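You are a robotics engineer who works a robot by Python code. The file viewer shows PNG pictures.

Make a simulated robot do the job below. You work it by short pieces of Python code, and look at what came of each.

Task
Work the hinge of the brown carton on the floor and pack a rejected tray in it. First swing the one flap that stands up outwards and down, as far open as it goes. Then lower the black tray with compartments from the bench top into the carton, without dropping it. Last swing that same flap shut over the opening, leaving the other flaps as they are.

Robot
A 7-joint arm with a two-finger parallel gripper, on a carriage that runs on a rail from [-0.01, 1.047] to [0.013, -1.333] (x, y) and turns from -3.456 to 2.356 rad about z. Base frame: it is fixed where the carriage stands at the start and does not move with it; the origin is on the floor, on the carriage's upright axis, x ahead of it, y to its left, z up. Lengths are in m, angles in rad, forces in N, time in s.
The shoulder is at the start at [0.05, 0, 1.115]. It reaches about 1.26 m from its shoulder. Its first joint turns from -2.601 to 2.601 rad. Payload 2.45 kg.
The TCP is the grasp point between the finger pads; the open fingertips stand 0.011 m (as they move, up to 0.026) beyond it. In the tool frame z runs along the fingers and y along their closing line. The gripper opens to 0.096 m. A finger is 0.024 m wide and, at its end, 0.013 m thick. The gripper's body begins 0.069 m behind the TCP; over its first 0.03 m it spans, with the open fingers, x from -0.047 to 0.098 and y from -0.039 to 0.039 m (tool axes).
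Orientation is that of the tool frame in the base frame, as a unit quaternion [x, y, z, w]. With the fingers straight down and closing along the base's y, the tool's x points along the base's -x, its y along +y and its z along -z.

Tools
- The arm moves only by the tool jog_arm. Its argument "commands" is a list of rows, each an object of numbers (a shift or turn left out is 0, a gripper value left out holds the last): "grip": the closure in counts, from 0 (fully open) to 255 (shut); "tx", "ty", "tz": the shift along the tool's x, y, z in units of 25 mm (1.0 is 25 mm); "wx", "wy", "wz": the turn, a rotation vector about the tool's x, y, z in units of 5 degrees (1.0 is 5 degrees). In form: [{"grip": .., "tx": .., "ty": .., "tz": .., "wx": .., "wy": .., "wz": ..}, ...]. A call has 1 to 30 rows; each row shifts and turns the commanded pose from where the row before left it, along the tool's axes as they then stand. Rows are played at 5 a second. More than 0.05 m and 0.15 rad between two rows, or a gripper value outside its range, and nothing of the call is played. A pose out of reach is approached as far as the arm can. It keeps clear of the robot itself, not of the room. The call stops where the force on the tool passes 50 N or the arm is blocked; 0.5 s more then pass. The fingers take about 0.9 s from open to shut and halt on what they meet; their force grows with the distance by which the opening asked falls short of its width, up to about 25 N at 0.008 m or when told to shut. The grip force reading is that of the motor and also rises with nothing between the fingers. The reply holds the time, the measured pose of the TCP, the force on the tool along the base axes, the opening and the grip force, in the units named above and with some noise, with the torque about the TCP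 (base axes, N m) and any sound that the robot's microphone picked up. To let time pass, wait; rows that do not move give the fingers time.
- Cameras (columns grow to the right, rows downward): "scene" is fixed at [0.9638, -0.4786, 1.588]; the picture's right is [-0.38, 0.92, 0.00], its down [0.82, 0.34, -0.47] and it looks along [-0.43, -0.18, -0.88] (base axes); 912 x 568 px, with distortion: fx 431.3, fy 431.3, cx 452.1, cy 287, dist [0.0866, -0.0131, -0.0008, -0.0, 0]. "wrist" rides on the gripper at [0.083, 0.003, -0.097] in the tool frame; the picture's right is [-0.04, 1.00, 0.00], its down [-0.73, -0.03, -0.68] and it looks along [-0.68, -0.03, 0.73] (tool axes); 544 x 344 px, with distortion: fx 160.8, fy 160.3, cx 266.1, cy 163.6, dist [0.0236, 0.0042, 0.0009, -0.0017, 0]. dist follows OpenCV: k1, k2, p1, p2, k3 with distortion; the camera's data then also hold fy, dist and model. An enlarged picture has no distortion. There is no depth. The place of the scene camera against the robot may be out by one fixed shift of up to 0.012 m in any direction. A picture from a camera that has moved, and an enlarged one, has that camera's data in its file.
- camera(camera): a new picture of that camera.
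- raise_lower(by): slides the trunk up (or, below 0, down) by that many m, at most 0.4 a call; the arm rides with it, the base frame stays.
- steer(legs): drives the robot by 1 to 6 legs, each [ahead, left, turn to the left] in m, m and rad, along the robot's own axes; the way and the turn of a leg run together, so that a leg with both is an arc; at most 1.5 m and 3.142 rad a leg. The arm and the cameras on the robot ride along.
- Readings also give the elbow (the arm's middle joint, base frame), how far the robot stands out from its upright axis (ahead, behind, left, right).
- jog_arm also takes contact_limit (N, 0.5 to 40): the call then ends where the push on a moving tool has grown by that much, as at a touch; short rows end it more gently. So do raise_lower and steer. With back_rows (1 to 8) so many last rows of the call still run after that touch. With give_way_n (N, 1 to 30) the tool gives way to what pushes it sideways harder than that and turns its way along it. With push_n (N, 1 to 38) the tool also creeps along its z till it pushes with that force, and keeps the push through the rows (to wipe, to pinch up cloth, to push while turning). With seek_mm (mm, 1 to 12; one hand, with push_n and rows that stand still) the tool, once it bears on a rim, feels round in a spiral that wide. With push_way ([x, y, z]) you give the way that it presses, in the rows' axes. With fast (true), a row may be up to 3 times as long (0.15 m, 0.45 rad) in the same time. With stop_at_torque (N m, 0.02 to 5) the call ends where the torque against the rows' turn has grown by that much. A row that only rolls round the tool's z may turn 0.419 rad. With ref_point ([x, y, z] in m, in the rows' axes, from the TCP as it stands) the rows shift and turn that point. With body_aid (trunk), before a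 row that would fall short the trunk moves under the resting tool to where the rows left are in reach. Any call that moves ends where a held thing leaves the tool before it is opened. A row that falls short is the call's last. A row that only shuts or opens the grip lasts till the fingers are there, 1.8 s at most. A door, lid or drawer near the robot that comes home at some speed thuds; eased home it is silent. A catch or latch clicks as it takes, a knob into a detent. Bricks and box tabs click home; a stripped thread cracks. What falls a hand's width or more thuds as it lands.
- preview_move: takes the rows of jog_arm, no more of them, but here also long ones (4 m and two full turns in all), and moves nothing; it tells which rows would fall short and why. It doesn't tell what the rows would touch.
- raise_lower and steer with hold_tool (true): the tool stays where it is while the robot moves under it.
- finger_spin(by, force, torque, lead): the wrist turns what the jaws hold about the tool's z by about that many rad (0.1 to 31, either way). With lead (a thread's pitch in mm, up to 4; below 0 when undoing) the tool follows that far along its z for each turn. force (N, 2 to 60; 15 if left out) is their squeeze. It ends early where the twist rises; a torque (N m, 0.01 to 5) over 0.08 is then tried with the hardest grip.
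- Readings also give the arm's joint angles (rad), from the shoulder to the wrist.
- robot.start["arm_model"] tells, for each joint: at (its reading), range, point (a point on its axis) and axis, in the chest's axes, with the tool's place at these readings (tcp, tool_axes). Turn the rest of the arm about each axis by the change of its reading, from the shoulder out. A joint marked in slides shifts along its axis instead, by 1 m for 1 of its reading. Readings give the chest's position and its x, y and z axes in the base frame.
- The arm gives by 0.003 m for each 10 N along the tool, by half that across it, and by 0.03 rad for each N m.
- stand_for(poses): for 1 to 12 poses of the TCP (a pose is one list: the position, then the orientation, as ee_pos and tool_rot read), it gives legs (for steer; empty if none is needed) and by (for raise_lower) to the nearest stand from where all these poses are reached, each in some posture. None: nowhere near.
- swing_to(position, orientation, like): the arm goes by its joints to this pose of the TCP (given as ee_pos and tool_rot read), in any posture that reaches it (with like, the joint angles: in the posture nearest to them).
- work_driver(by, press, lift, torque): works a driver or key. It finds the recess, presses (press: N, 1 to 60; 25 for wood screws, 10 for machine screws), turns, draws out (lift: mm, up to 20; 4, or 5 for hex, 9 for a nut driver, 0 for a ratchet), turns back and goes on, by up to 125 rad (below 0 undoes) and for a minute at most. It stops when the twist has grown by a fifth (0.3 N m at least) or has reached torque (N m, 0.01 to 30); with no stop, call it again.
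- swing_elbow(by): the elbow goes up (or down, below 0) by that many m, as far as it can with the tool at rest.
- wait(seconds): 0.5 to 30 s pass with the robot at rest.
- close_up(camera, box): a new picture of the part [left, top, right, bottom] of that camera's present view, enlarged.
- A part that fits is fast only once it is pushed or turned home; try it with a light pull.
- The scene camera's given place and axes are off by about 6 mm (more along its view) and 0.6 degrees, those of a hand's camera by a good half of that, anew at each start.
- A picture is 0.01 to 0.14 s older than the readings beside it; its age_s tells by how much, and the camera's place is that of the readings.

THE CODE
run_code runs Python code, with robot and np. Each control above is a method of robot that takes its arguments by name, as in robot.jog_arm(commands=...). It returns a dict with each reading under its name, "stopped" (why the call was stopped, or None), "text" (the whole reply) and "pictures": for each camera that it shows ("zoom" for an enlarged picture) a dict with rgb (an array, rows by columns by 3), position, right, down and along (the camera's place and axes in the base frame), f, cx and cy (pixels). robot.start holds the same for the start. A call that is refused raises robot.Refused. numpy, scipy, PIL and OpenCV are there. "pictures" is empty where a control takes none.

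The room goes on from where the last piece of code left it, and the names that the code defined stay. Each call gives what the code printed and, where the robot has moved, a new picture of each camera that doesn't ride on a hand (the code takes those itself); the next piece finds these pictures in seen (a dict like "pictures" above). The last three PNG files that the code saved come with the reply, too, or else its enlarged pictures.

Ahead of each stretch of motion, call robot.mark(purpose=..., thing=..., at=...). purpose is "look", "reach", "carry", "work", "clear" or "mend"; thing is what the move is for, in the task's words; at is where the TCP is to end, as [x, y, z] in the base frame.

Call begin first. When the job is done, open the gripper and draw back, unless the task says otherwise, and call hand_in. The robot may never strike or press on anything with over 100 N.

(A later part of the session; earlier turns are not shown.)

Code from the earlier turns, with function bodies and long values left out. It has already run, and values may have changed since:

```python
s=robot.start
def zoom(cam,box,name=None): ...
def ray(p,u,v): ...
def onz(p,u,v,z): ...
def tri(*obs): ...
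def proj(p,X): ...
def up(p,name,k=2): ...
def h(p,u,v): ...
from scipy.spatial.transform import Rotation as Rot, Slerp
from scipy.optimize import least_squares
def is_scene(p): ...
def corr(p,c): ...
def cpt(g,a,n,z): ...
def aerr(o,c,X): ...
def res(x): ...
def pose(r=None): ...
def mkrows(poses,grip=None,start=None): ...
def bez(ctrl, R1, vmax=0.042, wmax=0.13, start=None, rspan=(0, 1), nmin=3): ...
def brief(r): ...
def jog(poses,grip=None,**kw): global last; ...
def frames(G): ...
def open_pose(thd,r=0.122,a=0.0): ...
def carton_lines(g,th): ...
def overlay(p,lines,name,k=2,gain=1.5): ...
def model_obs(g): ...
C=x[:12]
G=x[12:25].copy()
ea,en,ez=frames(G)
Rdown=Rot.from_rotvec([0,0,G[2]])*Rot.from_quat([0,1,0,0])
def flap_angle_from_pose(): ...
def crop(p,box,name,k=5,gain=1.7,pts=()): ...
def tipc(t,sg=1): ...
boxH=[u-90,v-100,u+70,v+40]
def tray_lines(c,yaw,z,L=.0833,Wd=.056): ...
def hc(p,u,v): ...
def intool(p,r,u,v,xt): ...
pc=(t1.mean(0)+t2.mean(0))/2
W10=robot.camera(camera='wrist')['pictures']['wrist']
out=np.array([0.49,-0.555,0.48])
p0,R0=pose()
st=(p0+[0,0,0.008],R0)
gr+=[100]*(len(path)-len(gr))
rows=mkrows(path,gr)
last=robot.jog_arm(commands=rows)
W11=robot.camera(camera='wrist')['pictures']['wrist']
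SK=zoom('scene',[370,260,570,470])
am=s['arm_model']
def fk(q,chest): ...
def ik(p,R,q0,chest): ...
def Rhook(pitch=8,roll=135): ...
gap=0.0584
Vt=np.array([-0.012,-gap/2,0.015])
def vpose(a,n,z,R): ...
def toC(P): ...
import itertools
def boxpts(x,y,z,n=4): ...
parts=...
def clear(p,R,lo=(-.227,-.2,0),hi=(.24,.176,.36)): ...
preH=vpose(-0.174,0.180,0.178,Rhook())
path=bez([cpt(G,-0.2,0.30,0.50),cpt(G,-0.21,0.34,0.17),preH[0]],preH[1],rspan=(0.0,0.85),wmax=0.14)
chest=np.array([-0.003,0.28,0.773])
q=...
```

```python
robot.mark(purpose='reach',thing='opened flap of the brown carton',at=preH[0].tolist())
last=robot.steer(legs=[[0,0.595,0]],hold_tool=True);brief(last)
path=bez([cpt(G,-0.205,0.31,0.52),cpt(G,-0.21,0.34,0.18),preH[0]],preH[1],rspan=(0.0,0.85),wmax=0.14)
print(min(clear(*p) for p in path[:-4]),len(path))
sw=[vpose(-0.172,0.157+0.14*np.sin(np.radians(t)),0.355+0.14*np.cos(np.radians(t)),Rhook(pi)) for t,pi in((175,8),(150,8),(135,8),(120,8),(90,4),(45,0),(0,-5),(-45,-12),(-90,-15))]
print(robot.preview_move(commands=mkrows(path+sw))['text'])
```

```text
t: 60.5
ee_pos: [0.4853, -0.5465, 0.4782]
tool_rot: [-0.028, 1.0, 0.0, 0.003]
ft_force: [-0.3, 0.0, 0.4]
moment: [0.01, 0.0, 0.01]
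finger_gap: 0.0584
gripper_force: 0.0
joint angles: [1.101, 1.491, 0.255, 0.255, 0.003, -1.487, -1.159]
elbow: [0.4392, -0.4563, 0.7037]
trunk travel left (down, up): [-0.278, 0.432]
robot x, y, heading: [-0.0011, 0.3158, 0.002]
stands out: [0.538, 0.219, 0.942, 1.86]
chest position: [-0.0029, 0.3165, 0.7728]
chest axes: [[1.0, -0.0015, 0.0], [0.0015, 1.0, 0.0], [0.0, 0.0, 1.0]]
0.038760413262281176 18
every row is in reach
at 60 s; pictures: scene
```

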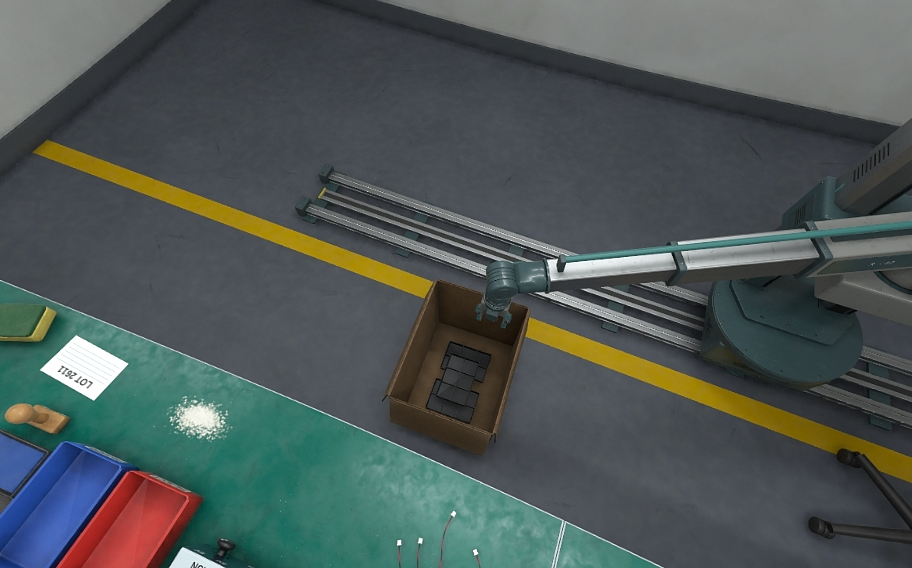

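```python
jog(path)
def Vnow(): p,R=pose();return toC(p+R.apply(Vt))[0]
print(Vnow());L12=last
W12=robot.camera(camera='wrist')['pictures']['wrist'];overlay(W12,carton_lines(G,np.radians(174.5)),'a.png')
W12a=zoom('wrist',[130,90,330,216]);overlay(W12a,[],'b.png',gain=1.8)
SL=zoom('scene',[450,270,600,364]);overlay(SL,[],'c.png',k=1)
```

```text
t: 64.5
ee_pos: [0.3621, -0.4062, 0.1868]
tool_rot: [0.229, 0.615, 0.311, 0.687]
ft_force: [-0.1, 0.3, 1.1]
moment: [-0.02, -0.01, 0.04]
finger_gap: 0.0584
gripper_force: 0.0
joint angles: [1.433, 0.88, 0.251, 0.251, 1.721, -1.606, -1.482]
elbow: [0.1367, -0.344, 0.2233]
joints allow a turn about the tool's z of: [4.363, -1.396]
trunk travel left (down, up): [-0.278, 0.432]
robot x, y, heading: [-0.0011, 0.3159, 0.002]
stands out: [0.395, 0.218, 0.942, 1.86]
chest position: [-0.0029, 0.3166, 0.7728]
chest axes: [[1.0, -0.0015, 0.0], [0.0015, 1.0, 0.0], [0.0, 0.0, 1.0]]
[-0.1732  0.178   0.1769]
at 64 s; pictures: scene, a.png, b.png, c.png
```

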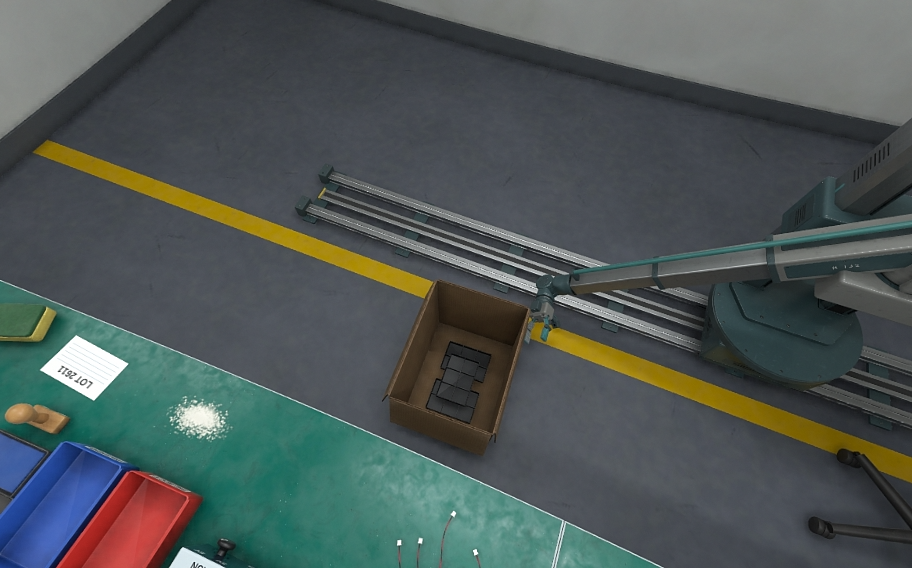

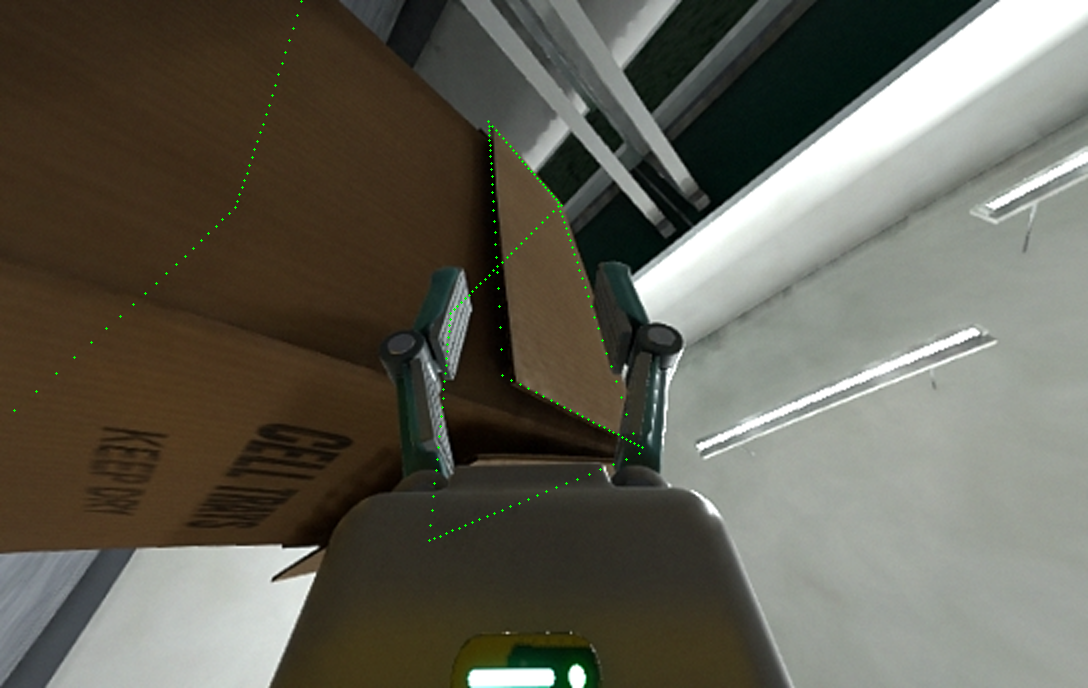

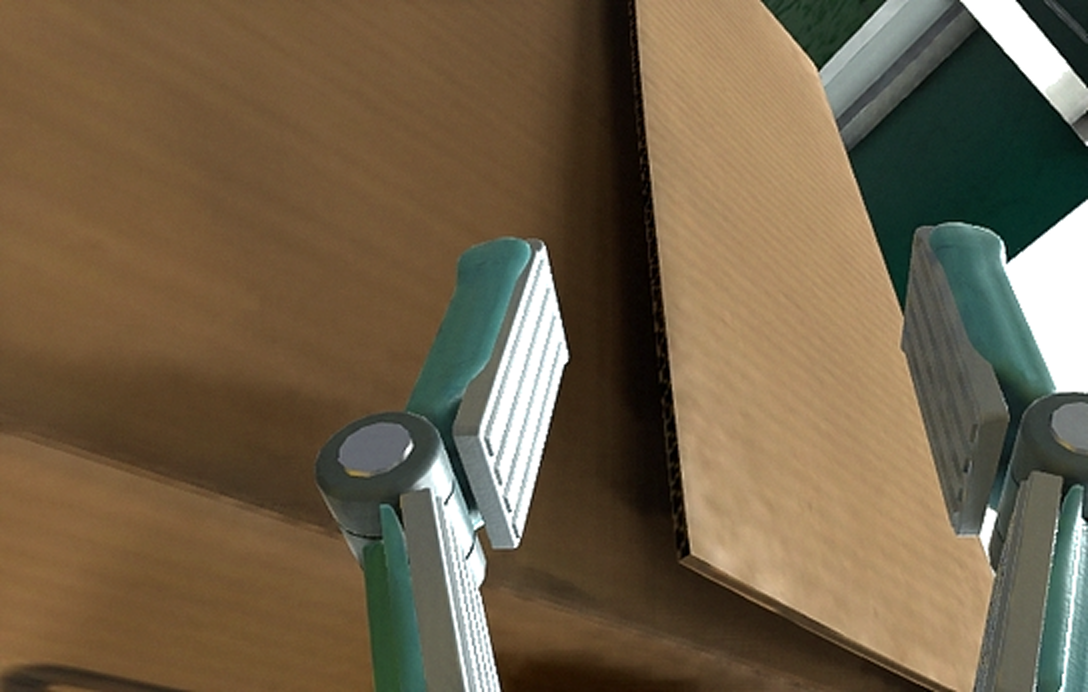

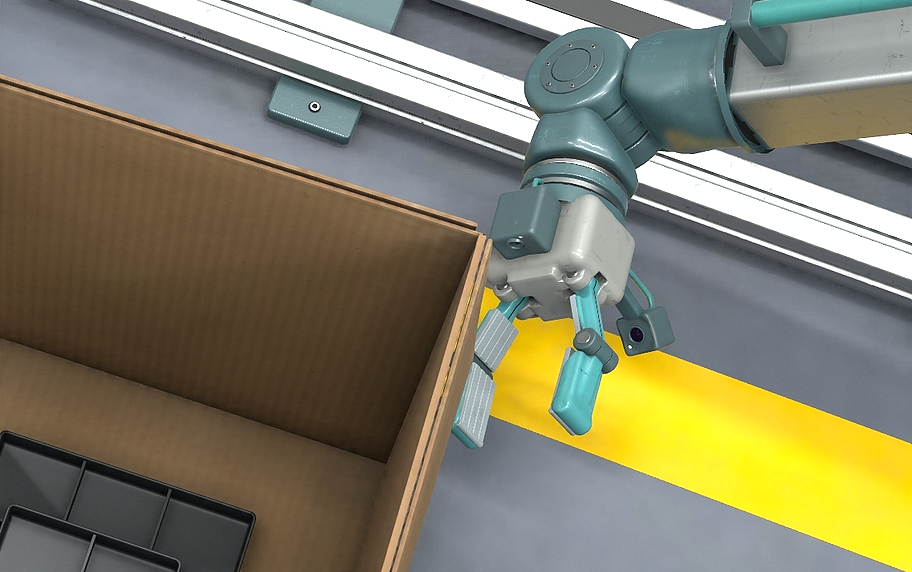

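```python
crop(SL,[430,320,610,460],'a.png',k=5,gain=1.4)
SHc=corr(SL,C)
for nm,a,b in[('F1far',(452,431),(569,357)),('F1near',(481,446),(542,240)),('F2far',(550,411),(901,345))]:
    X,e=tri((SHc,*a),hc(W12a,*b));p,R=pose();print(nm,toC(X),R.inv().apply(X-p),e)
o,d=ray(*hc(W12a,691,554))
for t in np.arange(0.125,0.156,0.005): print(toC(o+t*d),proj(SHc,o+t*d))
print('pad',[intool(W12a,L12,*uv,xt) for uv,xt in[((569,357),-.011),((542,240),.011),((518,547),-.011),((475,435),.011)]])
# carton's upright corner edge
for uv in[(20,430),(330,530)]:
    o,d=ray(*hc(W12a,*uv));oc=toC(o)[0];dc=np.array([d@ea,d@en,d[2]]);print(oc+dc*(0.1543-oc[1])/dc[1])
```

```text
F1far [[-0.1604  0.1735  0.1814]] [-0.0171 -0.0305  0.0283] [0.0012, 0.0012]
F1near [[-0.1642  0.1936  0.1613]] [ 0.0109 -0.0299  0.0219] [0.0003, 0.0003]
F2far [[-0.1738  0.2203  0.218 ]] [-0.0111  0.0295  0.0203] [0.0001, 0.0001]
[[-0.2141  0.1948  0.1875]] [[512.8515 352.8718]]
[[-0.2114  0.1917  0.1904]] [[507.4456 353.4054]]
[[-0.2088  0.1887  0.1934]] [[502.0155 353.9413]]
[[-0.2061  0.1857  0.1963]] [[496.5609 354.4797]]
[[-0.2034  0.1826  0.1993]] [[491.0817 355.0204]]
[[-0.2008  0.1796  0.2022]] [[485.5776 355.5637]]
[[-0.1981  0.1766  0.2052]] [[480.0487 356.1094]]
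pad [array([-0.011 , -0.0286,  0.0191]), array([ 0.011 , -0.0298,  0.0221]), array([-0.011 , -0.0302, -0.0224]), array([ 0.011 , -0.0312, -0.0222])]
[-0.2012  0.1543  0.1134]
[-0.201   0.1543  0.1526]
at 64 s; pictures: a.png
```

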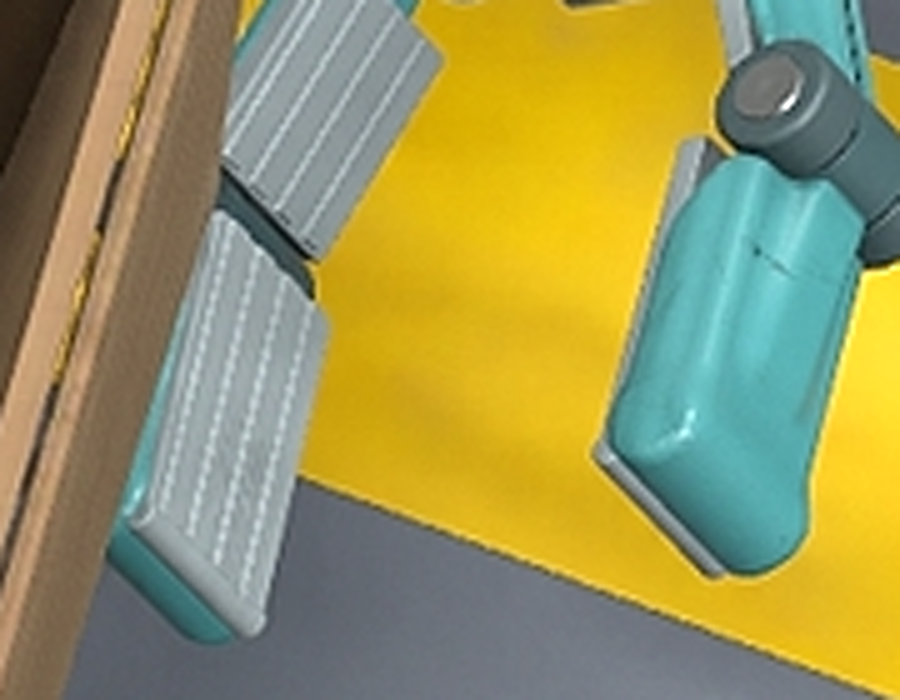

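```python
Hn,Hz=0.158,0.360
def varc(td,r,R,a=-0.173): return vpose(a,Hn+r*np.sin(np.radians(td)),Hz+r*np.cos(np.radians(td)),R)
Rh=Rhook(8,138)
hook=[vpose(-0.173,0.173,0.181,Rhook(8,136)),vpose(-0.173,0.168,0.189,Rhook(8,137)),vpose(-0.173,0.1655,0.198,Rh),vpose(-0.173,0.1653,0.207,Rh),vpose(-0.173,0.166,0.212,Rh),vpose(-0.173,0.170,0.2145,Rh),vpose(-0.173,0.178,0.2165,Rh),vpose(-0.173,0.188,0.219,Rh)]
# knuckle (cylinder) against the hanging end flap
an=np.linspace(0,2*np.pi,16);K=np.array([[xx,-gap/2-.0115+.009*np.cos(t),-.0285+.009*np.sin(t)] for xx in np.linspace(-.016,.016,5) for t in an])
EF=np.array([[-0.205-r*np.sin(np.radians(8.5)),n,0.36-r*np.cos(np.radians(8.5))] for r in np.linspace(.1,.1533,30) for n in np.linspace(.12,.1486,15)])
for p,R in hook:
    X=toC(p+R.apply(K));print(round(np.linalg.norm(X[:,None]-EF[None],axis=2).min(),4),X[:,0].max().round(4),X[:,1].min().round(4))
robot.mark(purpose='work',thing='opened flap of the brown carton',at=varc(-82,0.13,Rhook(-15,135))[0].tolist())
jog(hook,contact_limit=4);print(Vnow());L13=last
W13a=zoom('wrist',[130,90,330,216]);overlay(W13a,[],'a.png',gain=1.8)
SM=zoom('scene',[450,270,600,364]);overlay(SM,[],'b.png',k=1)
SH4=zoom('scene',[430,380,580,474]);crop(SH4,boxH,'c.png',pts=[tipc(t) for t in(165,170,175,180)])
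```

```text
0.0393 -0.2032 0.1556
0.0301 -0.2032 0.1504
0.0213 -0.2032 0.1477
0.0142 -0.2032 0.1475
0.011 -0.2032 0.1482
0.012 -0.2032 0.1522
0.017 -0.2032 0.1602
0.0247 -0.2032 0.1702
t: 67.4
ee_pos: [0.3607, -0.3951, 0.2291]
tool_rot: [0.216, 0.618, 0.295, 0.696]
ft_force: [0.0, -0.3, 0.9]
moment: [0.02, -0.01, 0.05]
finger_gap: 0.0584
gripper_force: 0.0
joint angles: [1.433, 0.904, 0.236, 0.236, 1.728, -1.604, -1.503]
elbow: [0.1346, -0.3285, 0.2583]
joints allow a turn about the tool's z of: [4.363, -1.396]
trunk travel left (down, up): [-0.278, 0.432]
robot x, y, heading: [-0.0011, 0.3159, 0.002]
stands out: [0.394, 0.219, 0.942, 1.86]
chest position: [-0.0029, 0.3165, 0.7728]
chest axes: [[1.0, -0.0015, 0.0], [0.0015, 1.0, 0.0], [0.0, 0.0, 1.0]]
[-0.1742  0.1886  0.2206]
at 67 s; pictures: scene, a.png, b.png, c.png
```

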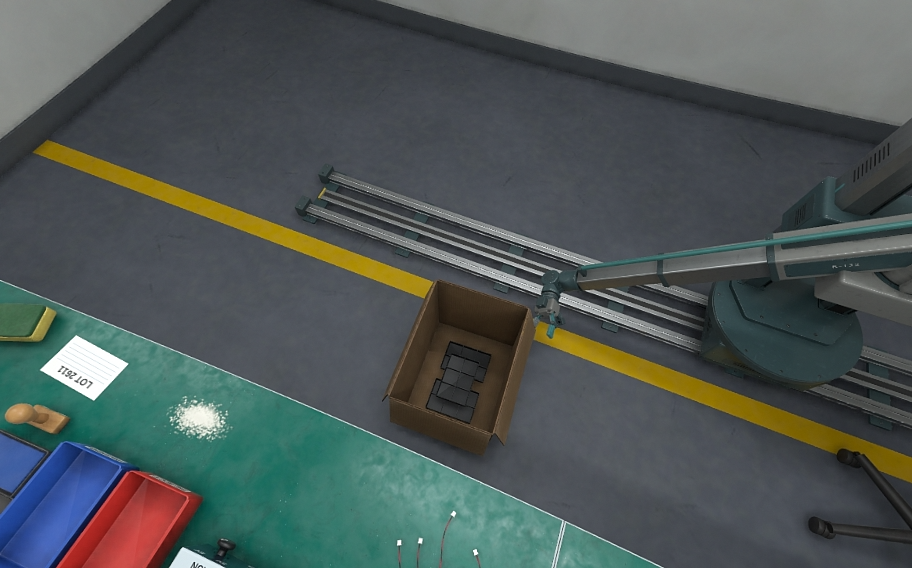

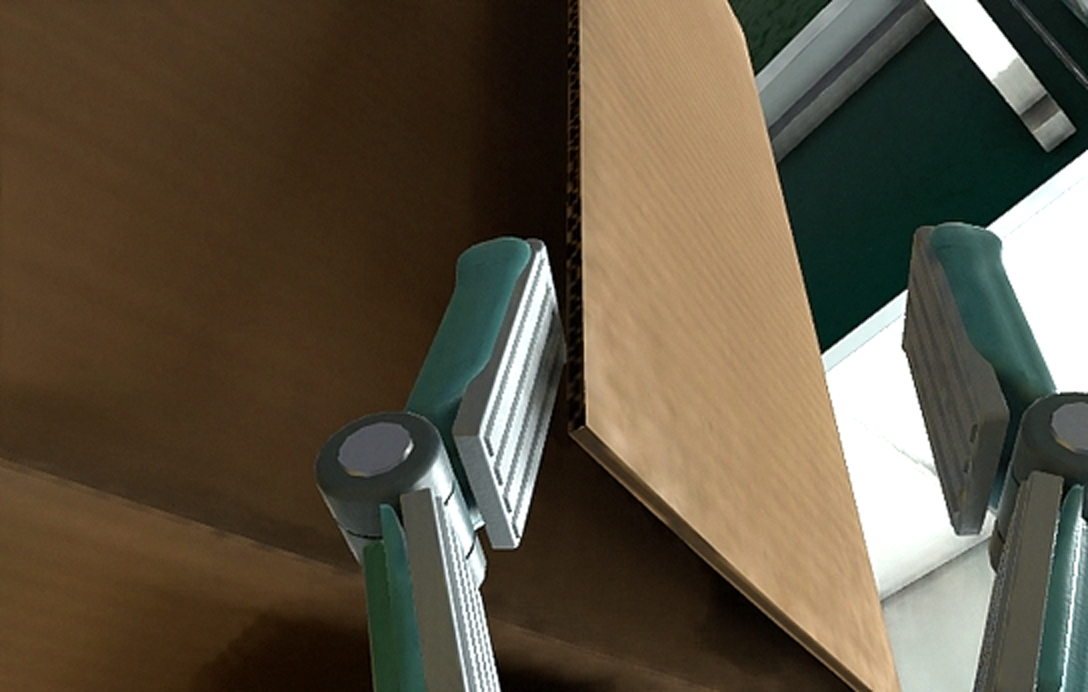

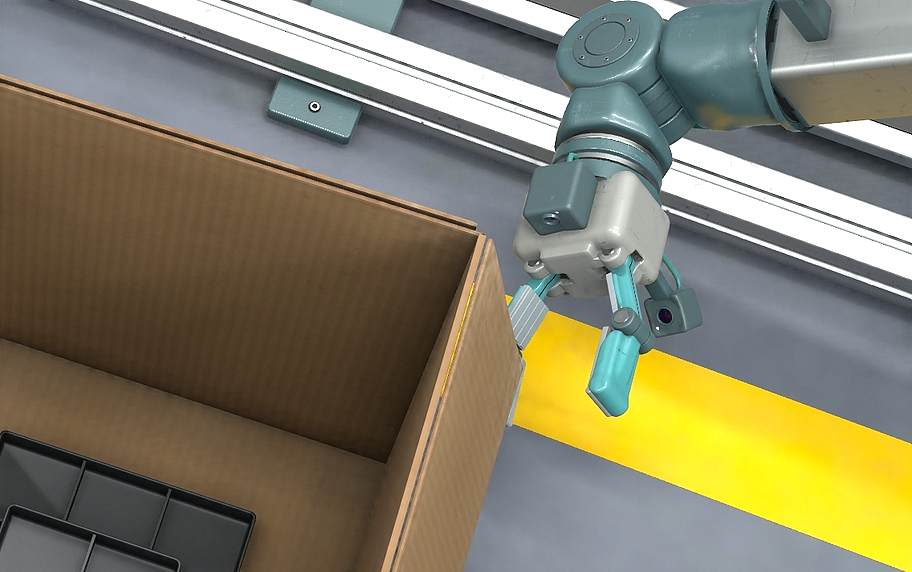

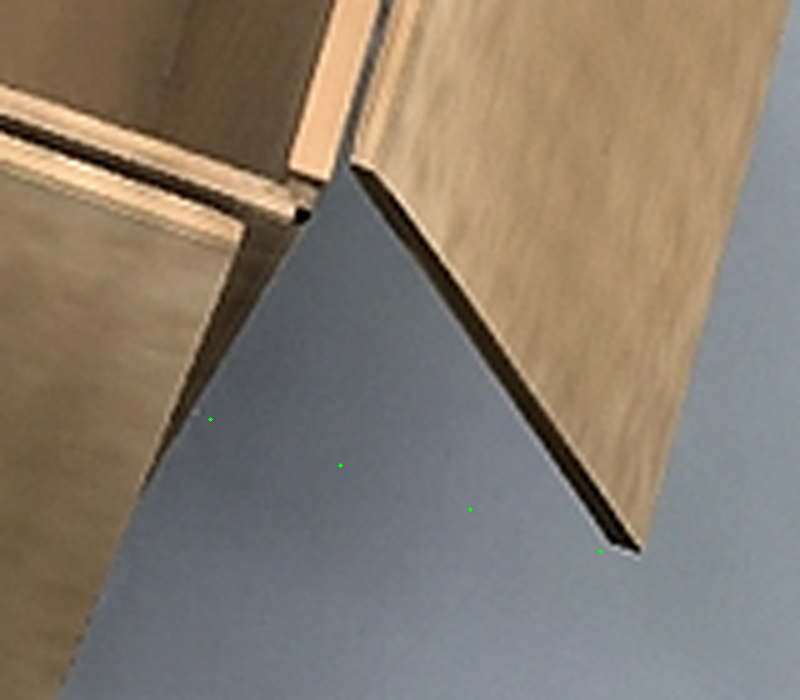

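```python
ts=[164,158,151,143,135]+list(np.arange(126,-46,-9))+[-52,-58,-62]
def cpose(t): return varc(t,np.interp(t,[130,167],[0.127,0.1425]),Rhook(np.interp(t,[-60,40,130],[-15,0,8]),138),a=np.interp(t,[130,167],[-0.171,-0.174]))
path=[cpose(t) for t in ts];print(len(path))
jog(path);print(Vnow())
W14=robot.camera(camera='wrist')['pictures']['wrist'];overlay(W14,carton_lines(G,np.radians(-75)),'a.png')
SN=zoom('scene',[370,260,570,470]);overlay(SN,carton_lines(G,np.radians(-75)),'b.png',k=1)
SO=zoom('scene',[385,370,535,464]);u,v=proj(corr(SO,C),tipc(-90))[0].astype(int);boxO=[u-60,v-110,u+390,v+170]
crop(SO,boxO,'c.png',k=2,gain=1.4,pts=[tipc(t) for t in(-70,-75,-80,-85,-90,-95)])
```

```text
28
t: 73.5
ee_pos: [0.3786, -0.5364, 0.4325]
tool_rot: [0.261, 0.749, 0.235, 0.562]
ft_force: [-0.3, 0.4, -0.3]
moment: [0.0, 0.03, 0.0]
finger_gap: 0.0584
gripper_force: 0.0
joint angles: [1.431, 1.257, 0.23, 0.23, 1.344, -1.421, -1.127]
elbow: [0.1554, -0.4555, 0.5182]
joints allow a turn about the tool's z of: [4.014, -1.745]
trunk travel left (down, up): [-0.278, 0.432]
robot x, y, heading: [-0.0011, 0.3159, 0.002]
stands out: [0.411, 0.219, 0.942, 1.86]
chest position: [-0.0029, 0.3165, 0.7728]
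chest axes: [[1.0, -0.0015, 0.0], [0.0015, 1.0, 0.0], [0.0, 0.0, 1.0]]
[-0.1702  0.0463  0.4184]
at 73 s; pictures: scene, a.png, b.png, c.png
```

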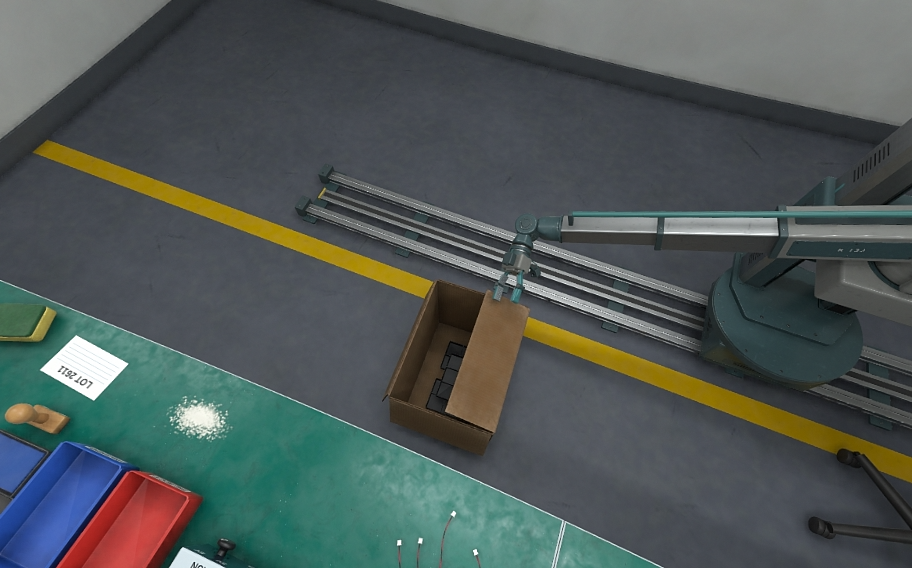

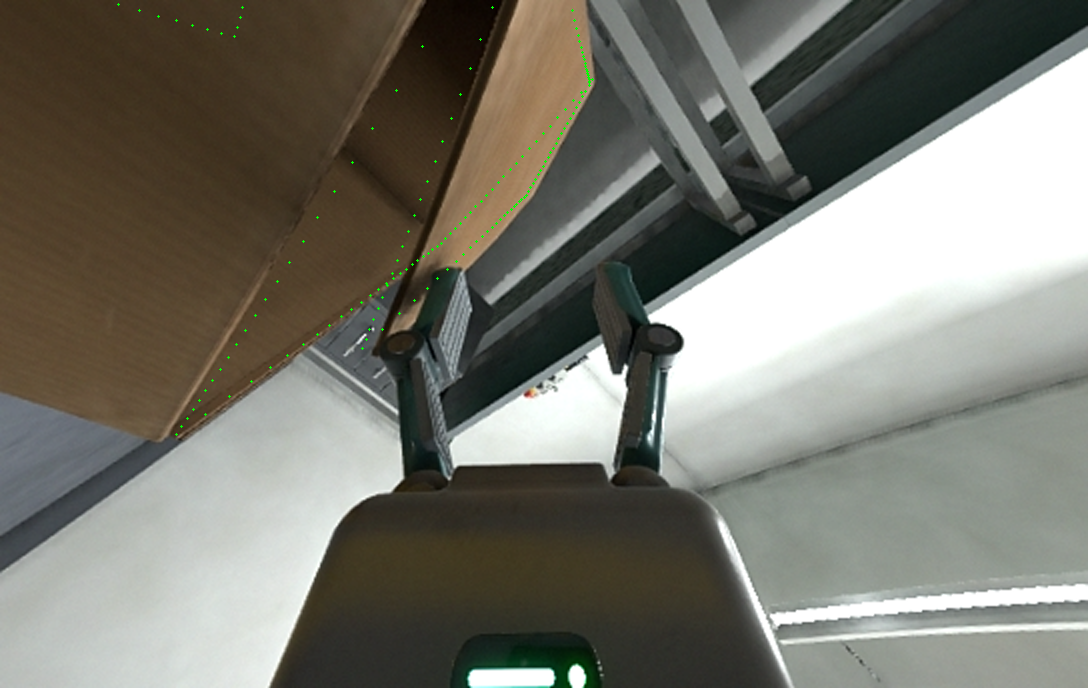

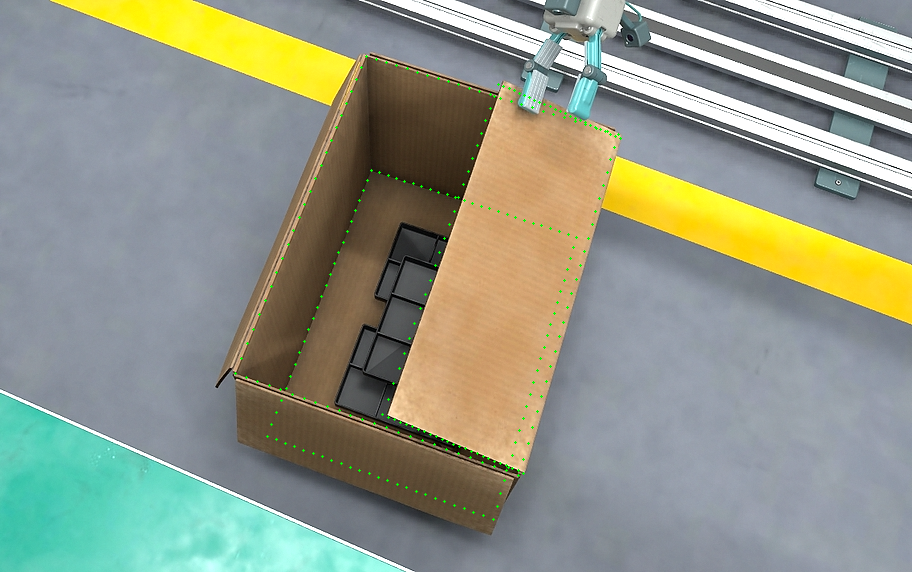

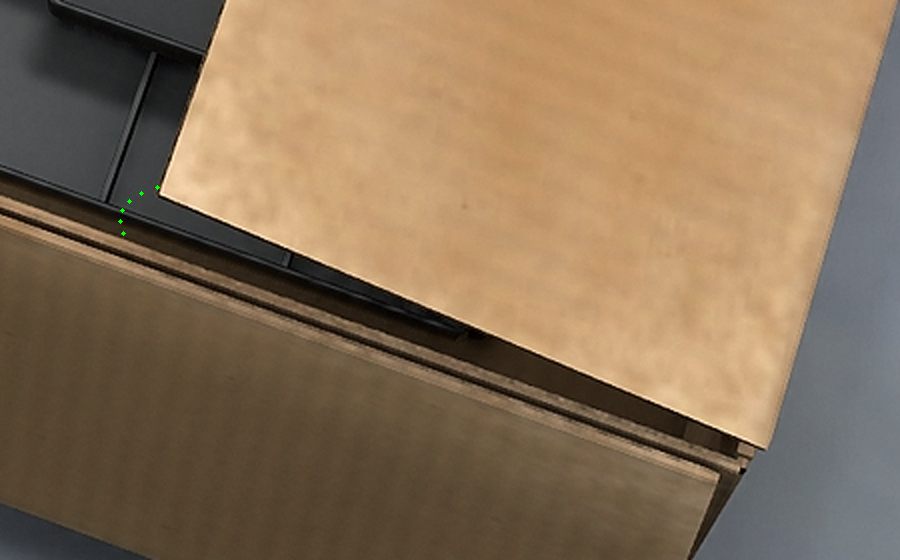

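```python
def on_a(p,u,v,a):
    o,d=ray(*hc(p,u,v));oc=toC(o)[0];dc=np.array([d@ea,d@en,d[2]]);return oc+dc*(a-oc[0])/dc[0]
A1,A2=on_a(W14,516,3,-.195),on_a(W14,396,312,-.195);sl=(A2[2]-A1[2])/(A1[1]-A2[1])
B1,B2=on_a(W14,422,3,-.204),on_a(W14,170,436,-.204)
print(A1,A2,np.degrees(np.arctan(sl)),B1,B2)
v=Vnow();drop=sl*(Hn-(v[1]+0.006));print(drop)
drop=float(np.clip(drop,0.026,0.033));R=Rhook(-15,138)
path=[vpose(-0.171,v[1]-0.006*min(f,1),v[2]-drop*f,R) for f in(0.15,0.3,0.45,0.6,0.72,0.82,0.9,0.96,1.01,1.05)]
jog(path,contact_limit=2.5);print(Vnow())
W15=robot.camera(camera='wrist')['pictures']['wrist'];overlay(W15,[],'a.png')
SN=zoom('scene',[370,260,570,470]);overlay(SN,[],'b.png',k=1,gain=1.2)
SO=zoom('scene',[385,370,535,464]);crop(SO,boxO,'c.png',k=2,gain=1.4,pts=[tipc(t) for t in(-70,-75,-80,-85,-90,-95)])
```

```text
[-0.195   0.1363  0.3648] [-0.195   0.0403  0.3929] 16.317019435930852 [-0.204   0.1216  0.3532] [-0.204  -0.1362  0.3553]
0.0309401602074787
t: 75.9
ee_pos: [0.378, -0.5422, 0.4009]
tool_rot: [0.261, 0.749, 0.235, 0.562]
ft_force: [0.9, -1.1, 0.1]
moment: [0.03, 0.02, -0.02]
finger_gap: 0.0584
gripper_force: 0.2
joint angles: [1.429, 1.227, 0.237, 0.237, 1.349, -1.414, -1.157]
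elbow: [0.1546, -0.4614, 0.4909]
joints allow a turn about the tool's z of: [4.014, -1.745]
trunk travel left (down, up): [-0.278, 0.432]
robot x, y, heading: [-0.0011, 0.3158, 0.002]
stands out: [0.412, 0.219, 0.942, 1.86]
chest position: [-0.0029, 0.3166, 0.7728]
chest axes: [[1.0, -0.0015, 0.0], [0.0015, 1.0, 0.0], [0.0, 0.0, 1.0]]
[-0.1711  0.0406  0.3868]
at 76 s; pictures: scene, a.png, b.png, c.png
```

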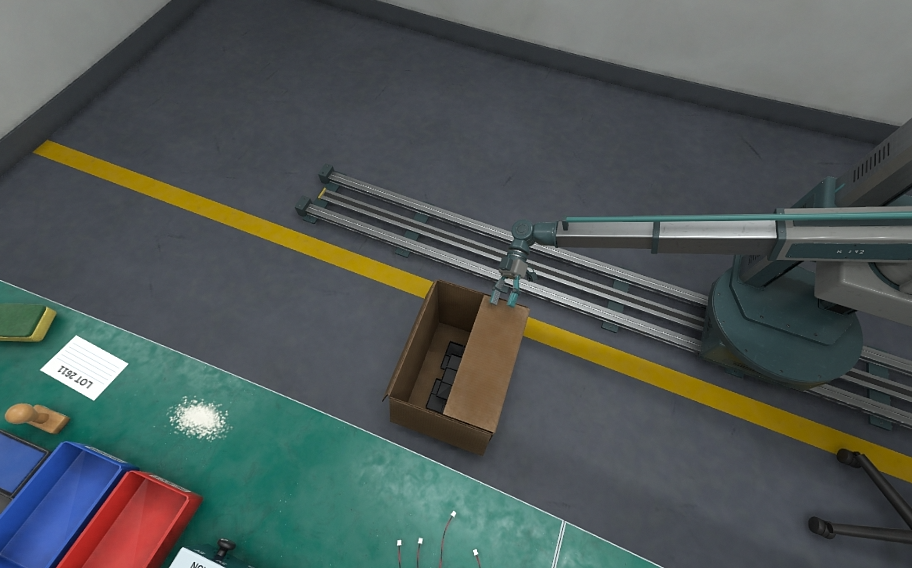

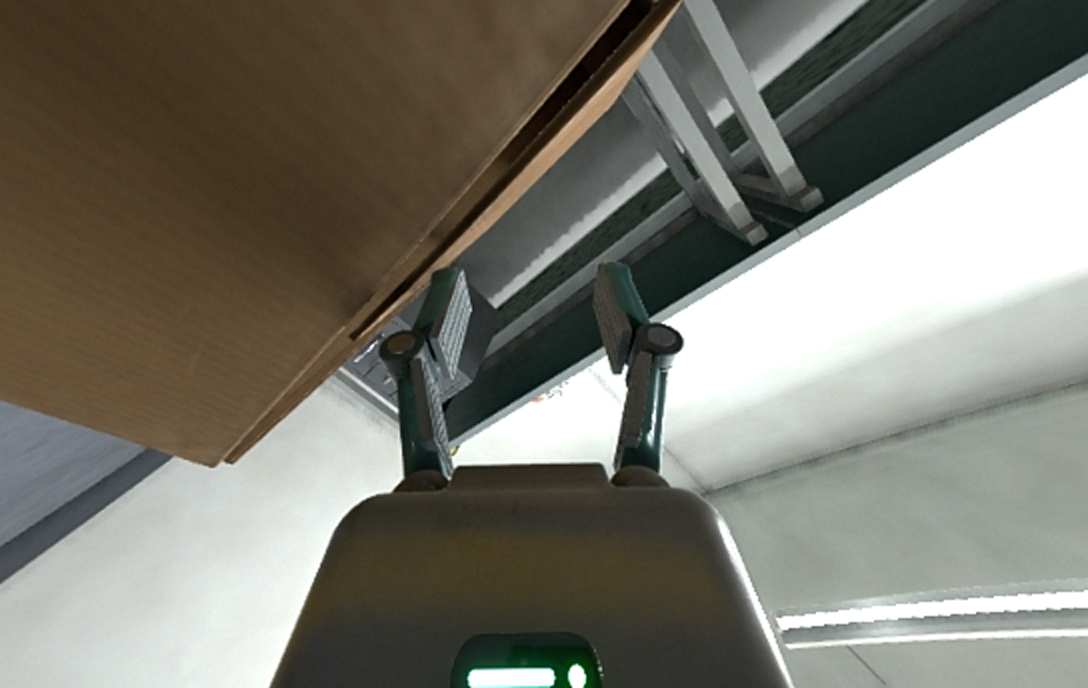

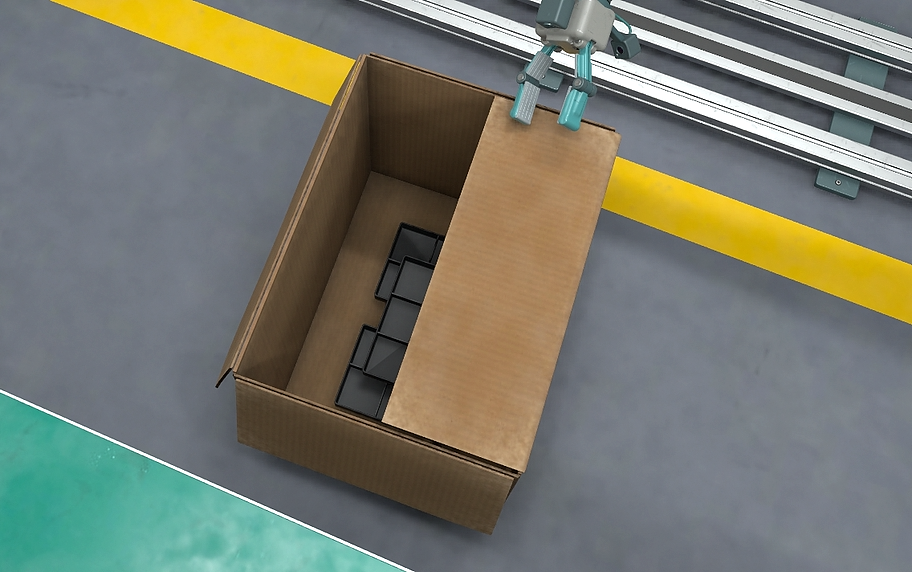

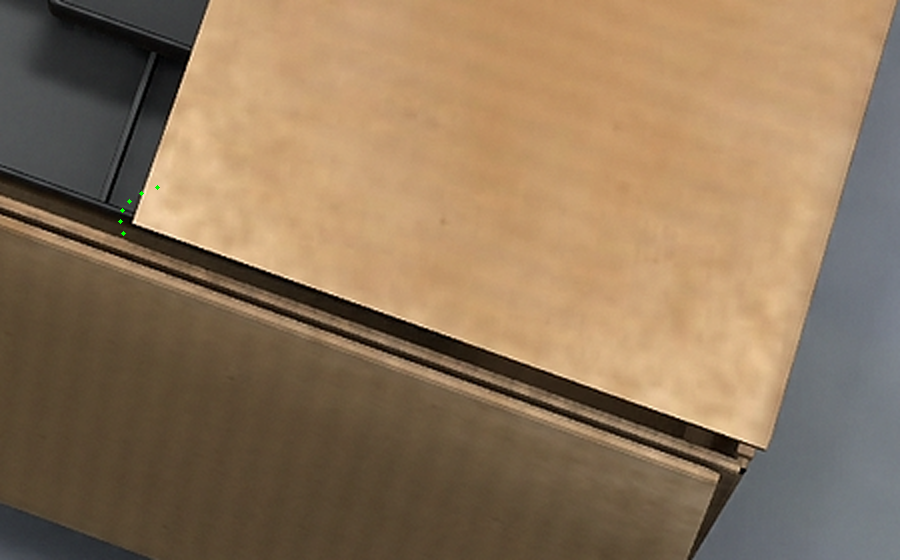

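```python
A1,A2=on_a(W15,657,2,-.195),on_a(W15,355,340,-.195);B1,B2=on_a(W15,630,2,-.204),on_a(W15,219,463,-.204)
fa=np.degrees(np.arctan2(A2[2]-A1[2],A1[1]-A2[1]));ra=np.degrees(np.arctan2(B2[2]-B1[2],B1[1]-B2[1]));print(A1,A2,fa,ra)
if abs(fa-ra)<2.5:
    p0,R0=pose();end=p0+[-0.06,0.03,0.16]
    robot.mark(purpose='clear',thing='shut flap of the brown carton',at=end.tolist())
    path=bez([p0+[-0.005,0,0.08],end],R0,vmax=0.035)
    jog(path,grip=[100,100,100,60]+[0]*(len(path)-4))
    last=robot.wait(seconds=1.5);print(last['finger_gap'])
    ZE=zoom('scene',[350,260,570,470],'a.png')
    SO=zoom('scene',[385,370,535,464]);crop(SO,boxO,'b.png',k=2,gain=1.4,pts=[tipc(t) for t in(-70,-75,-80,-85,-90,-95)])
    W16=robot.camera(camera='wrist')['pictures']['wrist'];overlay(W16,[],'c.png')
```

```text
[-0.195   0.152   0.3559] [-0.195   0.006   0.3585] 1.0513000379617612 0.06945025293576926
t: 77.8
ee_pos: [0.3187, -0.5129, 0.5599]
tool_rot: [0.262, 0.75, 0.235, 0.561]
ft_force: [0.4, -0.4, -0.3]
moment: [0.02, -0.02, 0.0]
finger_gap: 0.096
gripper_force: 0.1
joint angles: [1.494, 1.389, 0.199, 0.199, 1.314, -1.51, -1.012]
elbow: [0.1058, -0.4281, 0.635]
joints allow a turn about the tool's z of: [4.014, -1.92]
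trunk travel left (down, up): [-0.278, 0.432]
robot x, y, heading: [-0.0011, 0.3159, 0.002]
stands out: [0.344, 0.218, 0.942, 1.86]
chest position: [-0.0029, 0.3166, 0.7728]
chest axes: [[1.0, -0.0015, 0.0], [0.0015, 1.0, 0.0], [0.0, 0.0, 1.0]]
0.096
at 79 s; pictures: scene, a.png, b.png, c.png
```

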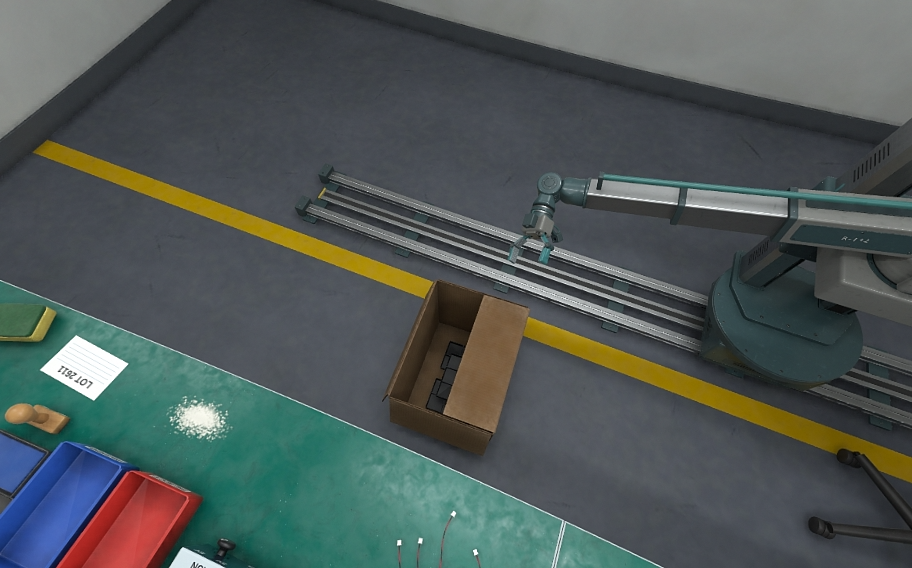

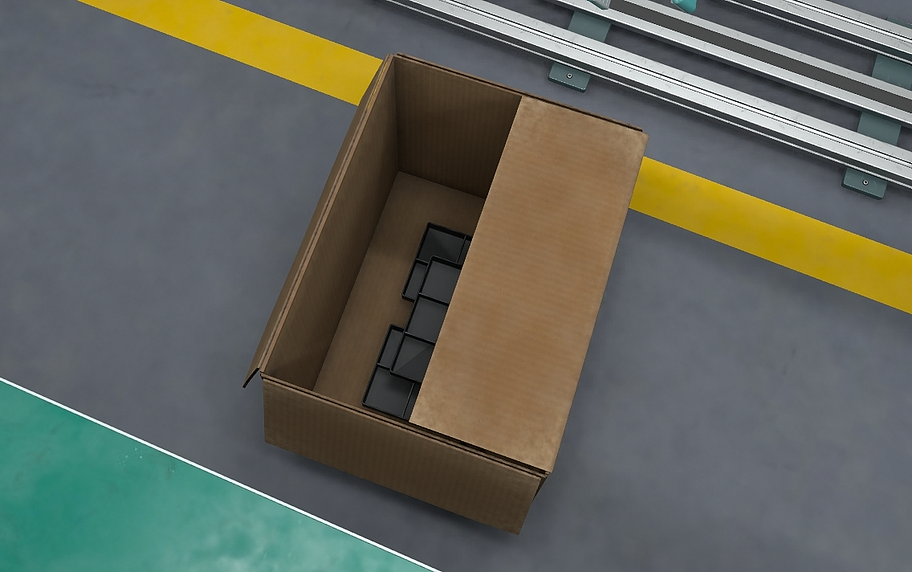

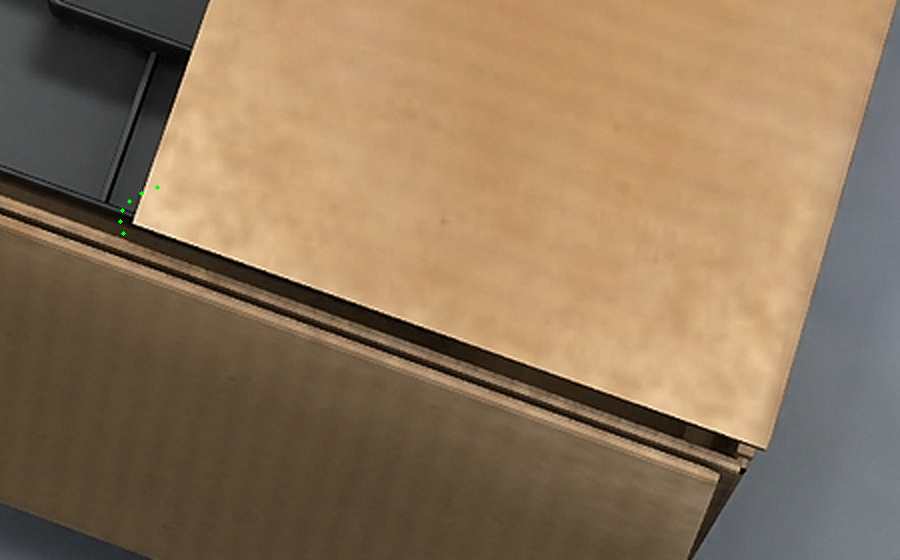

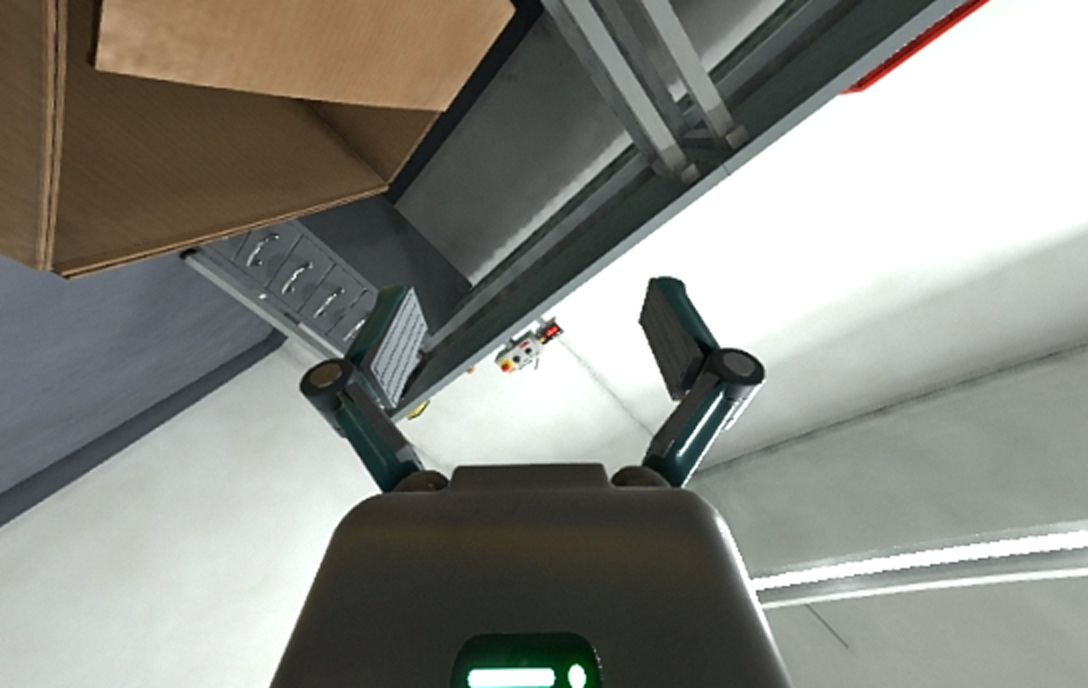

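Request:
hand_in()

```text
Handed in.
```

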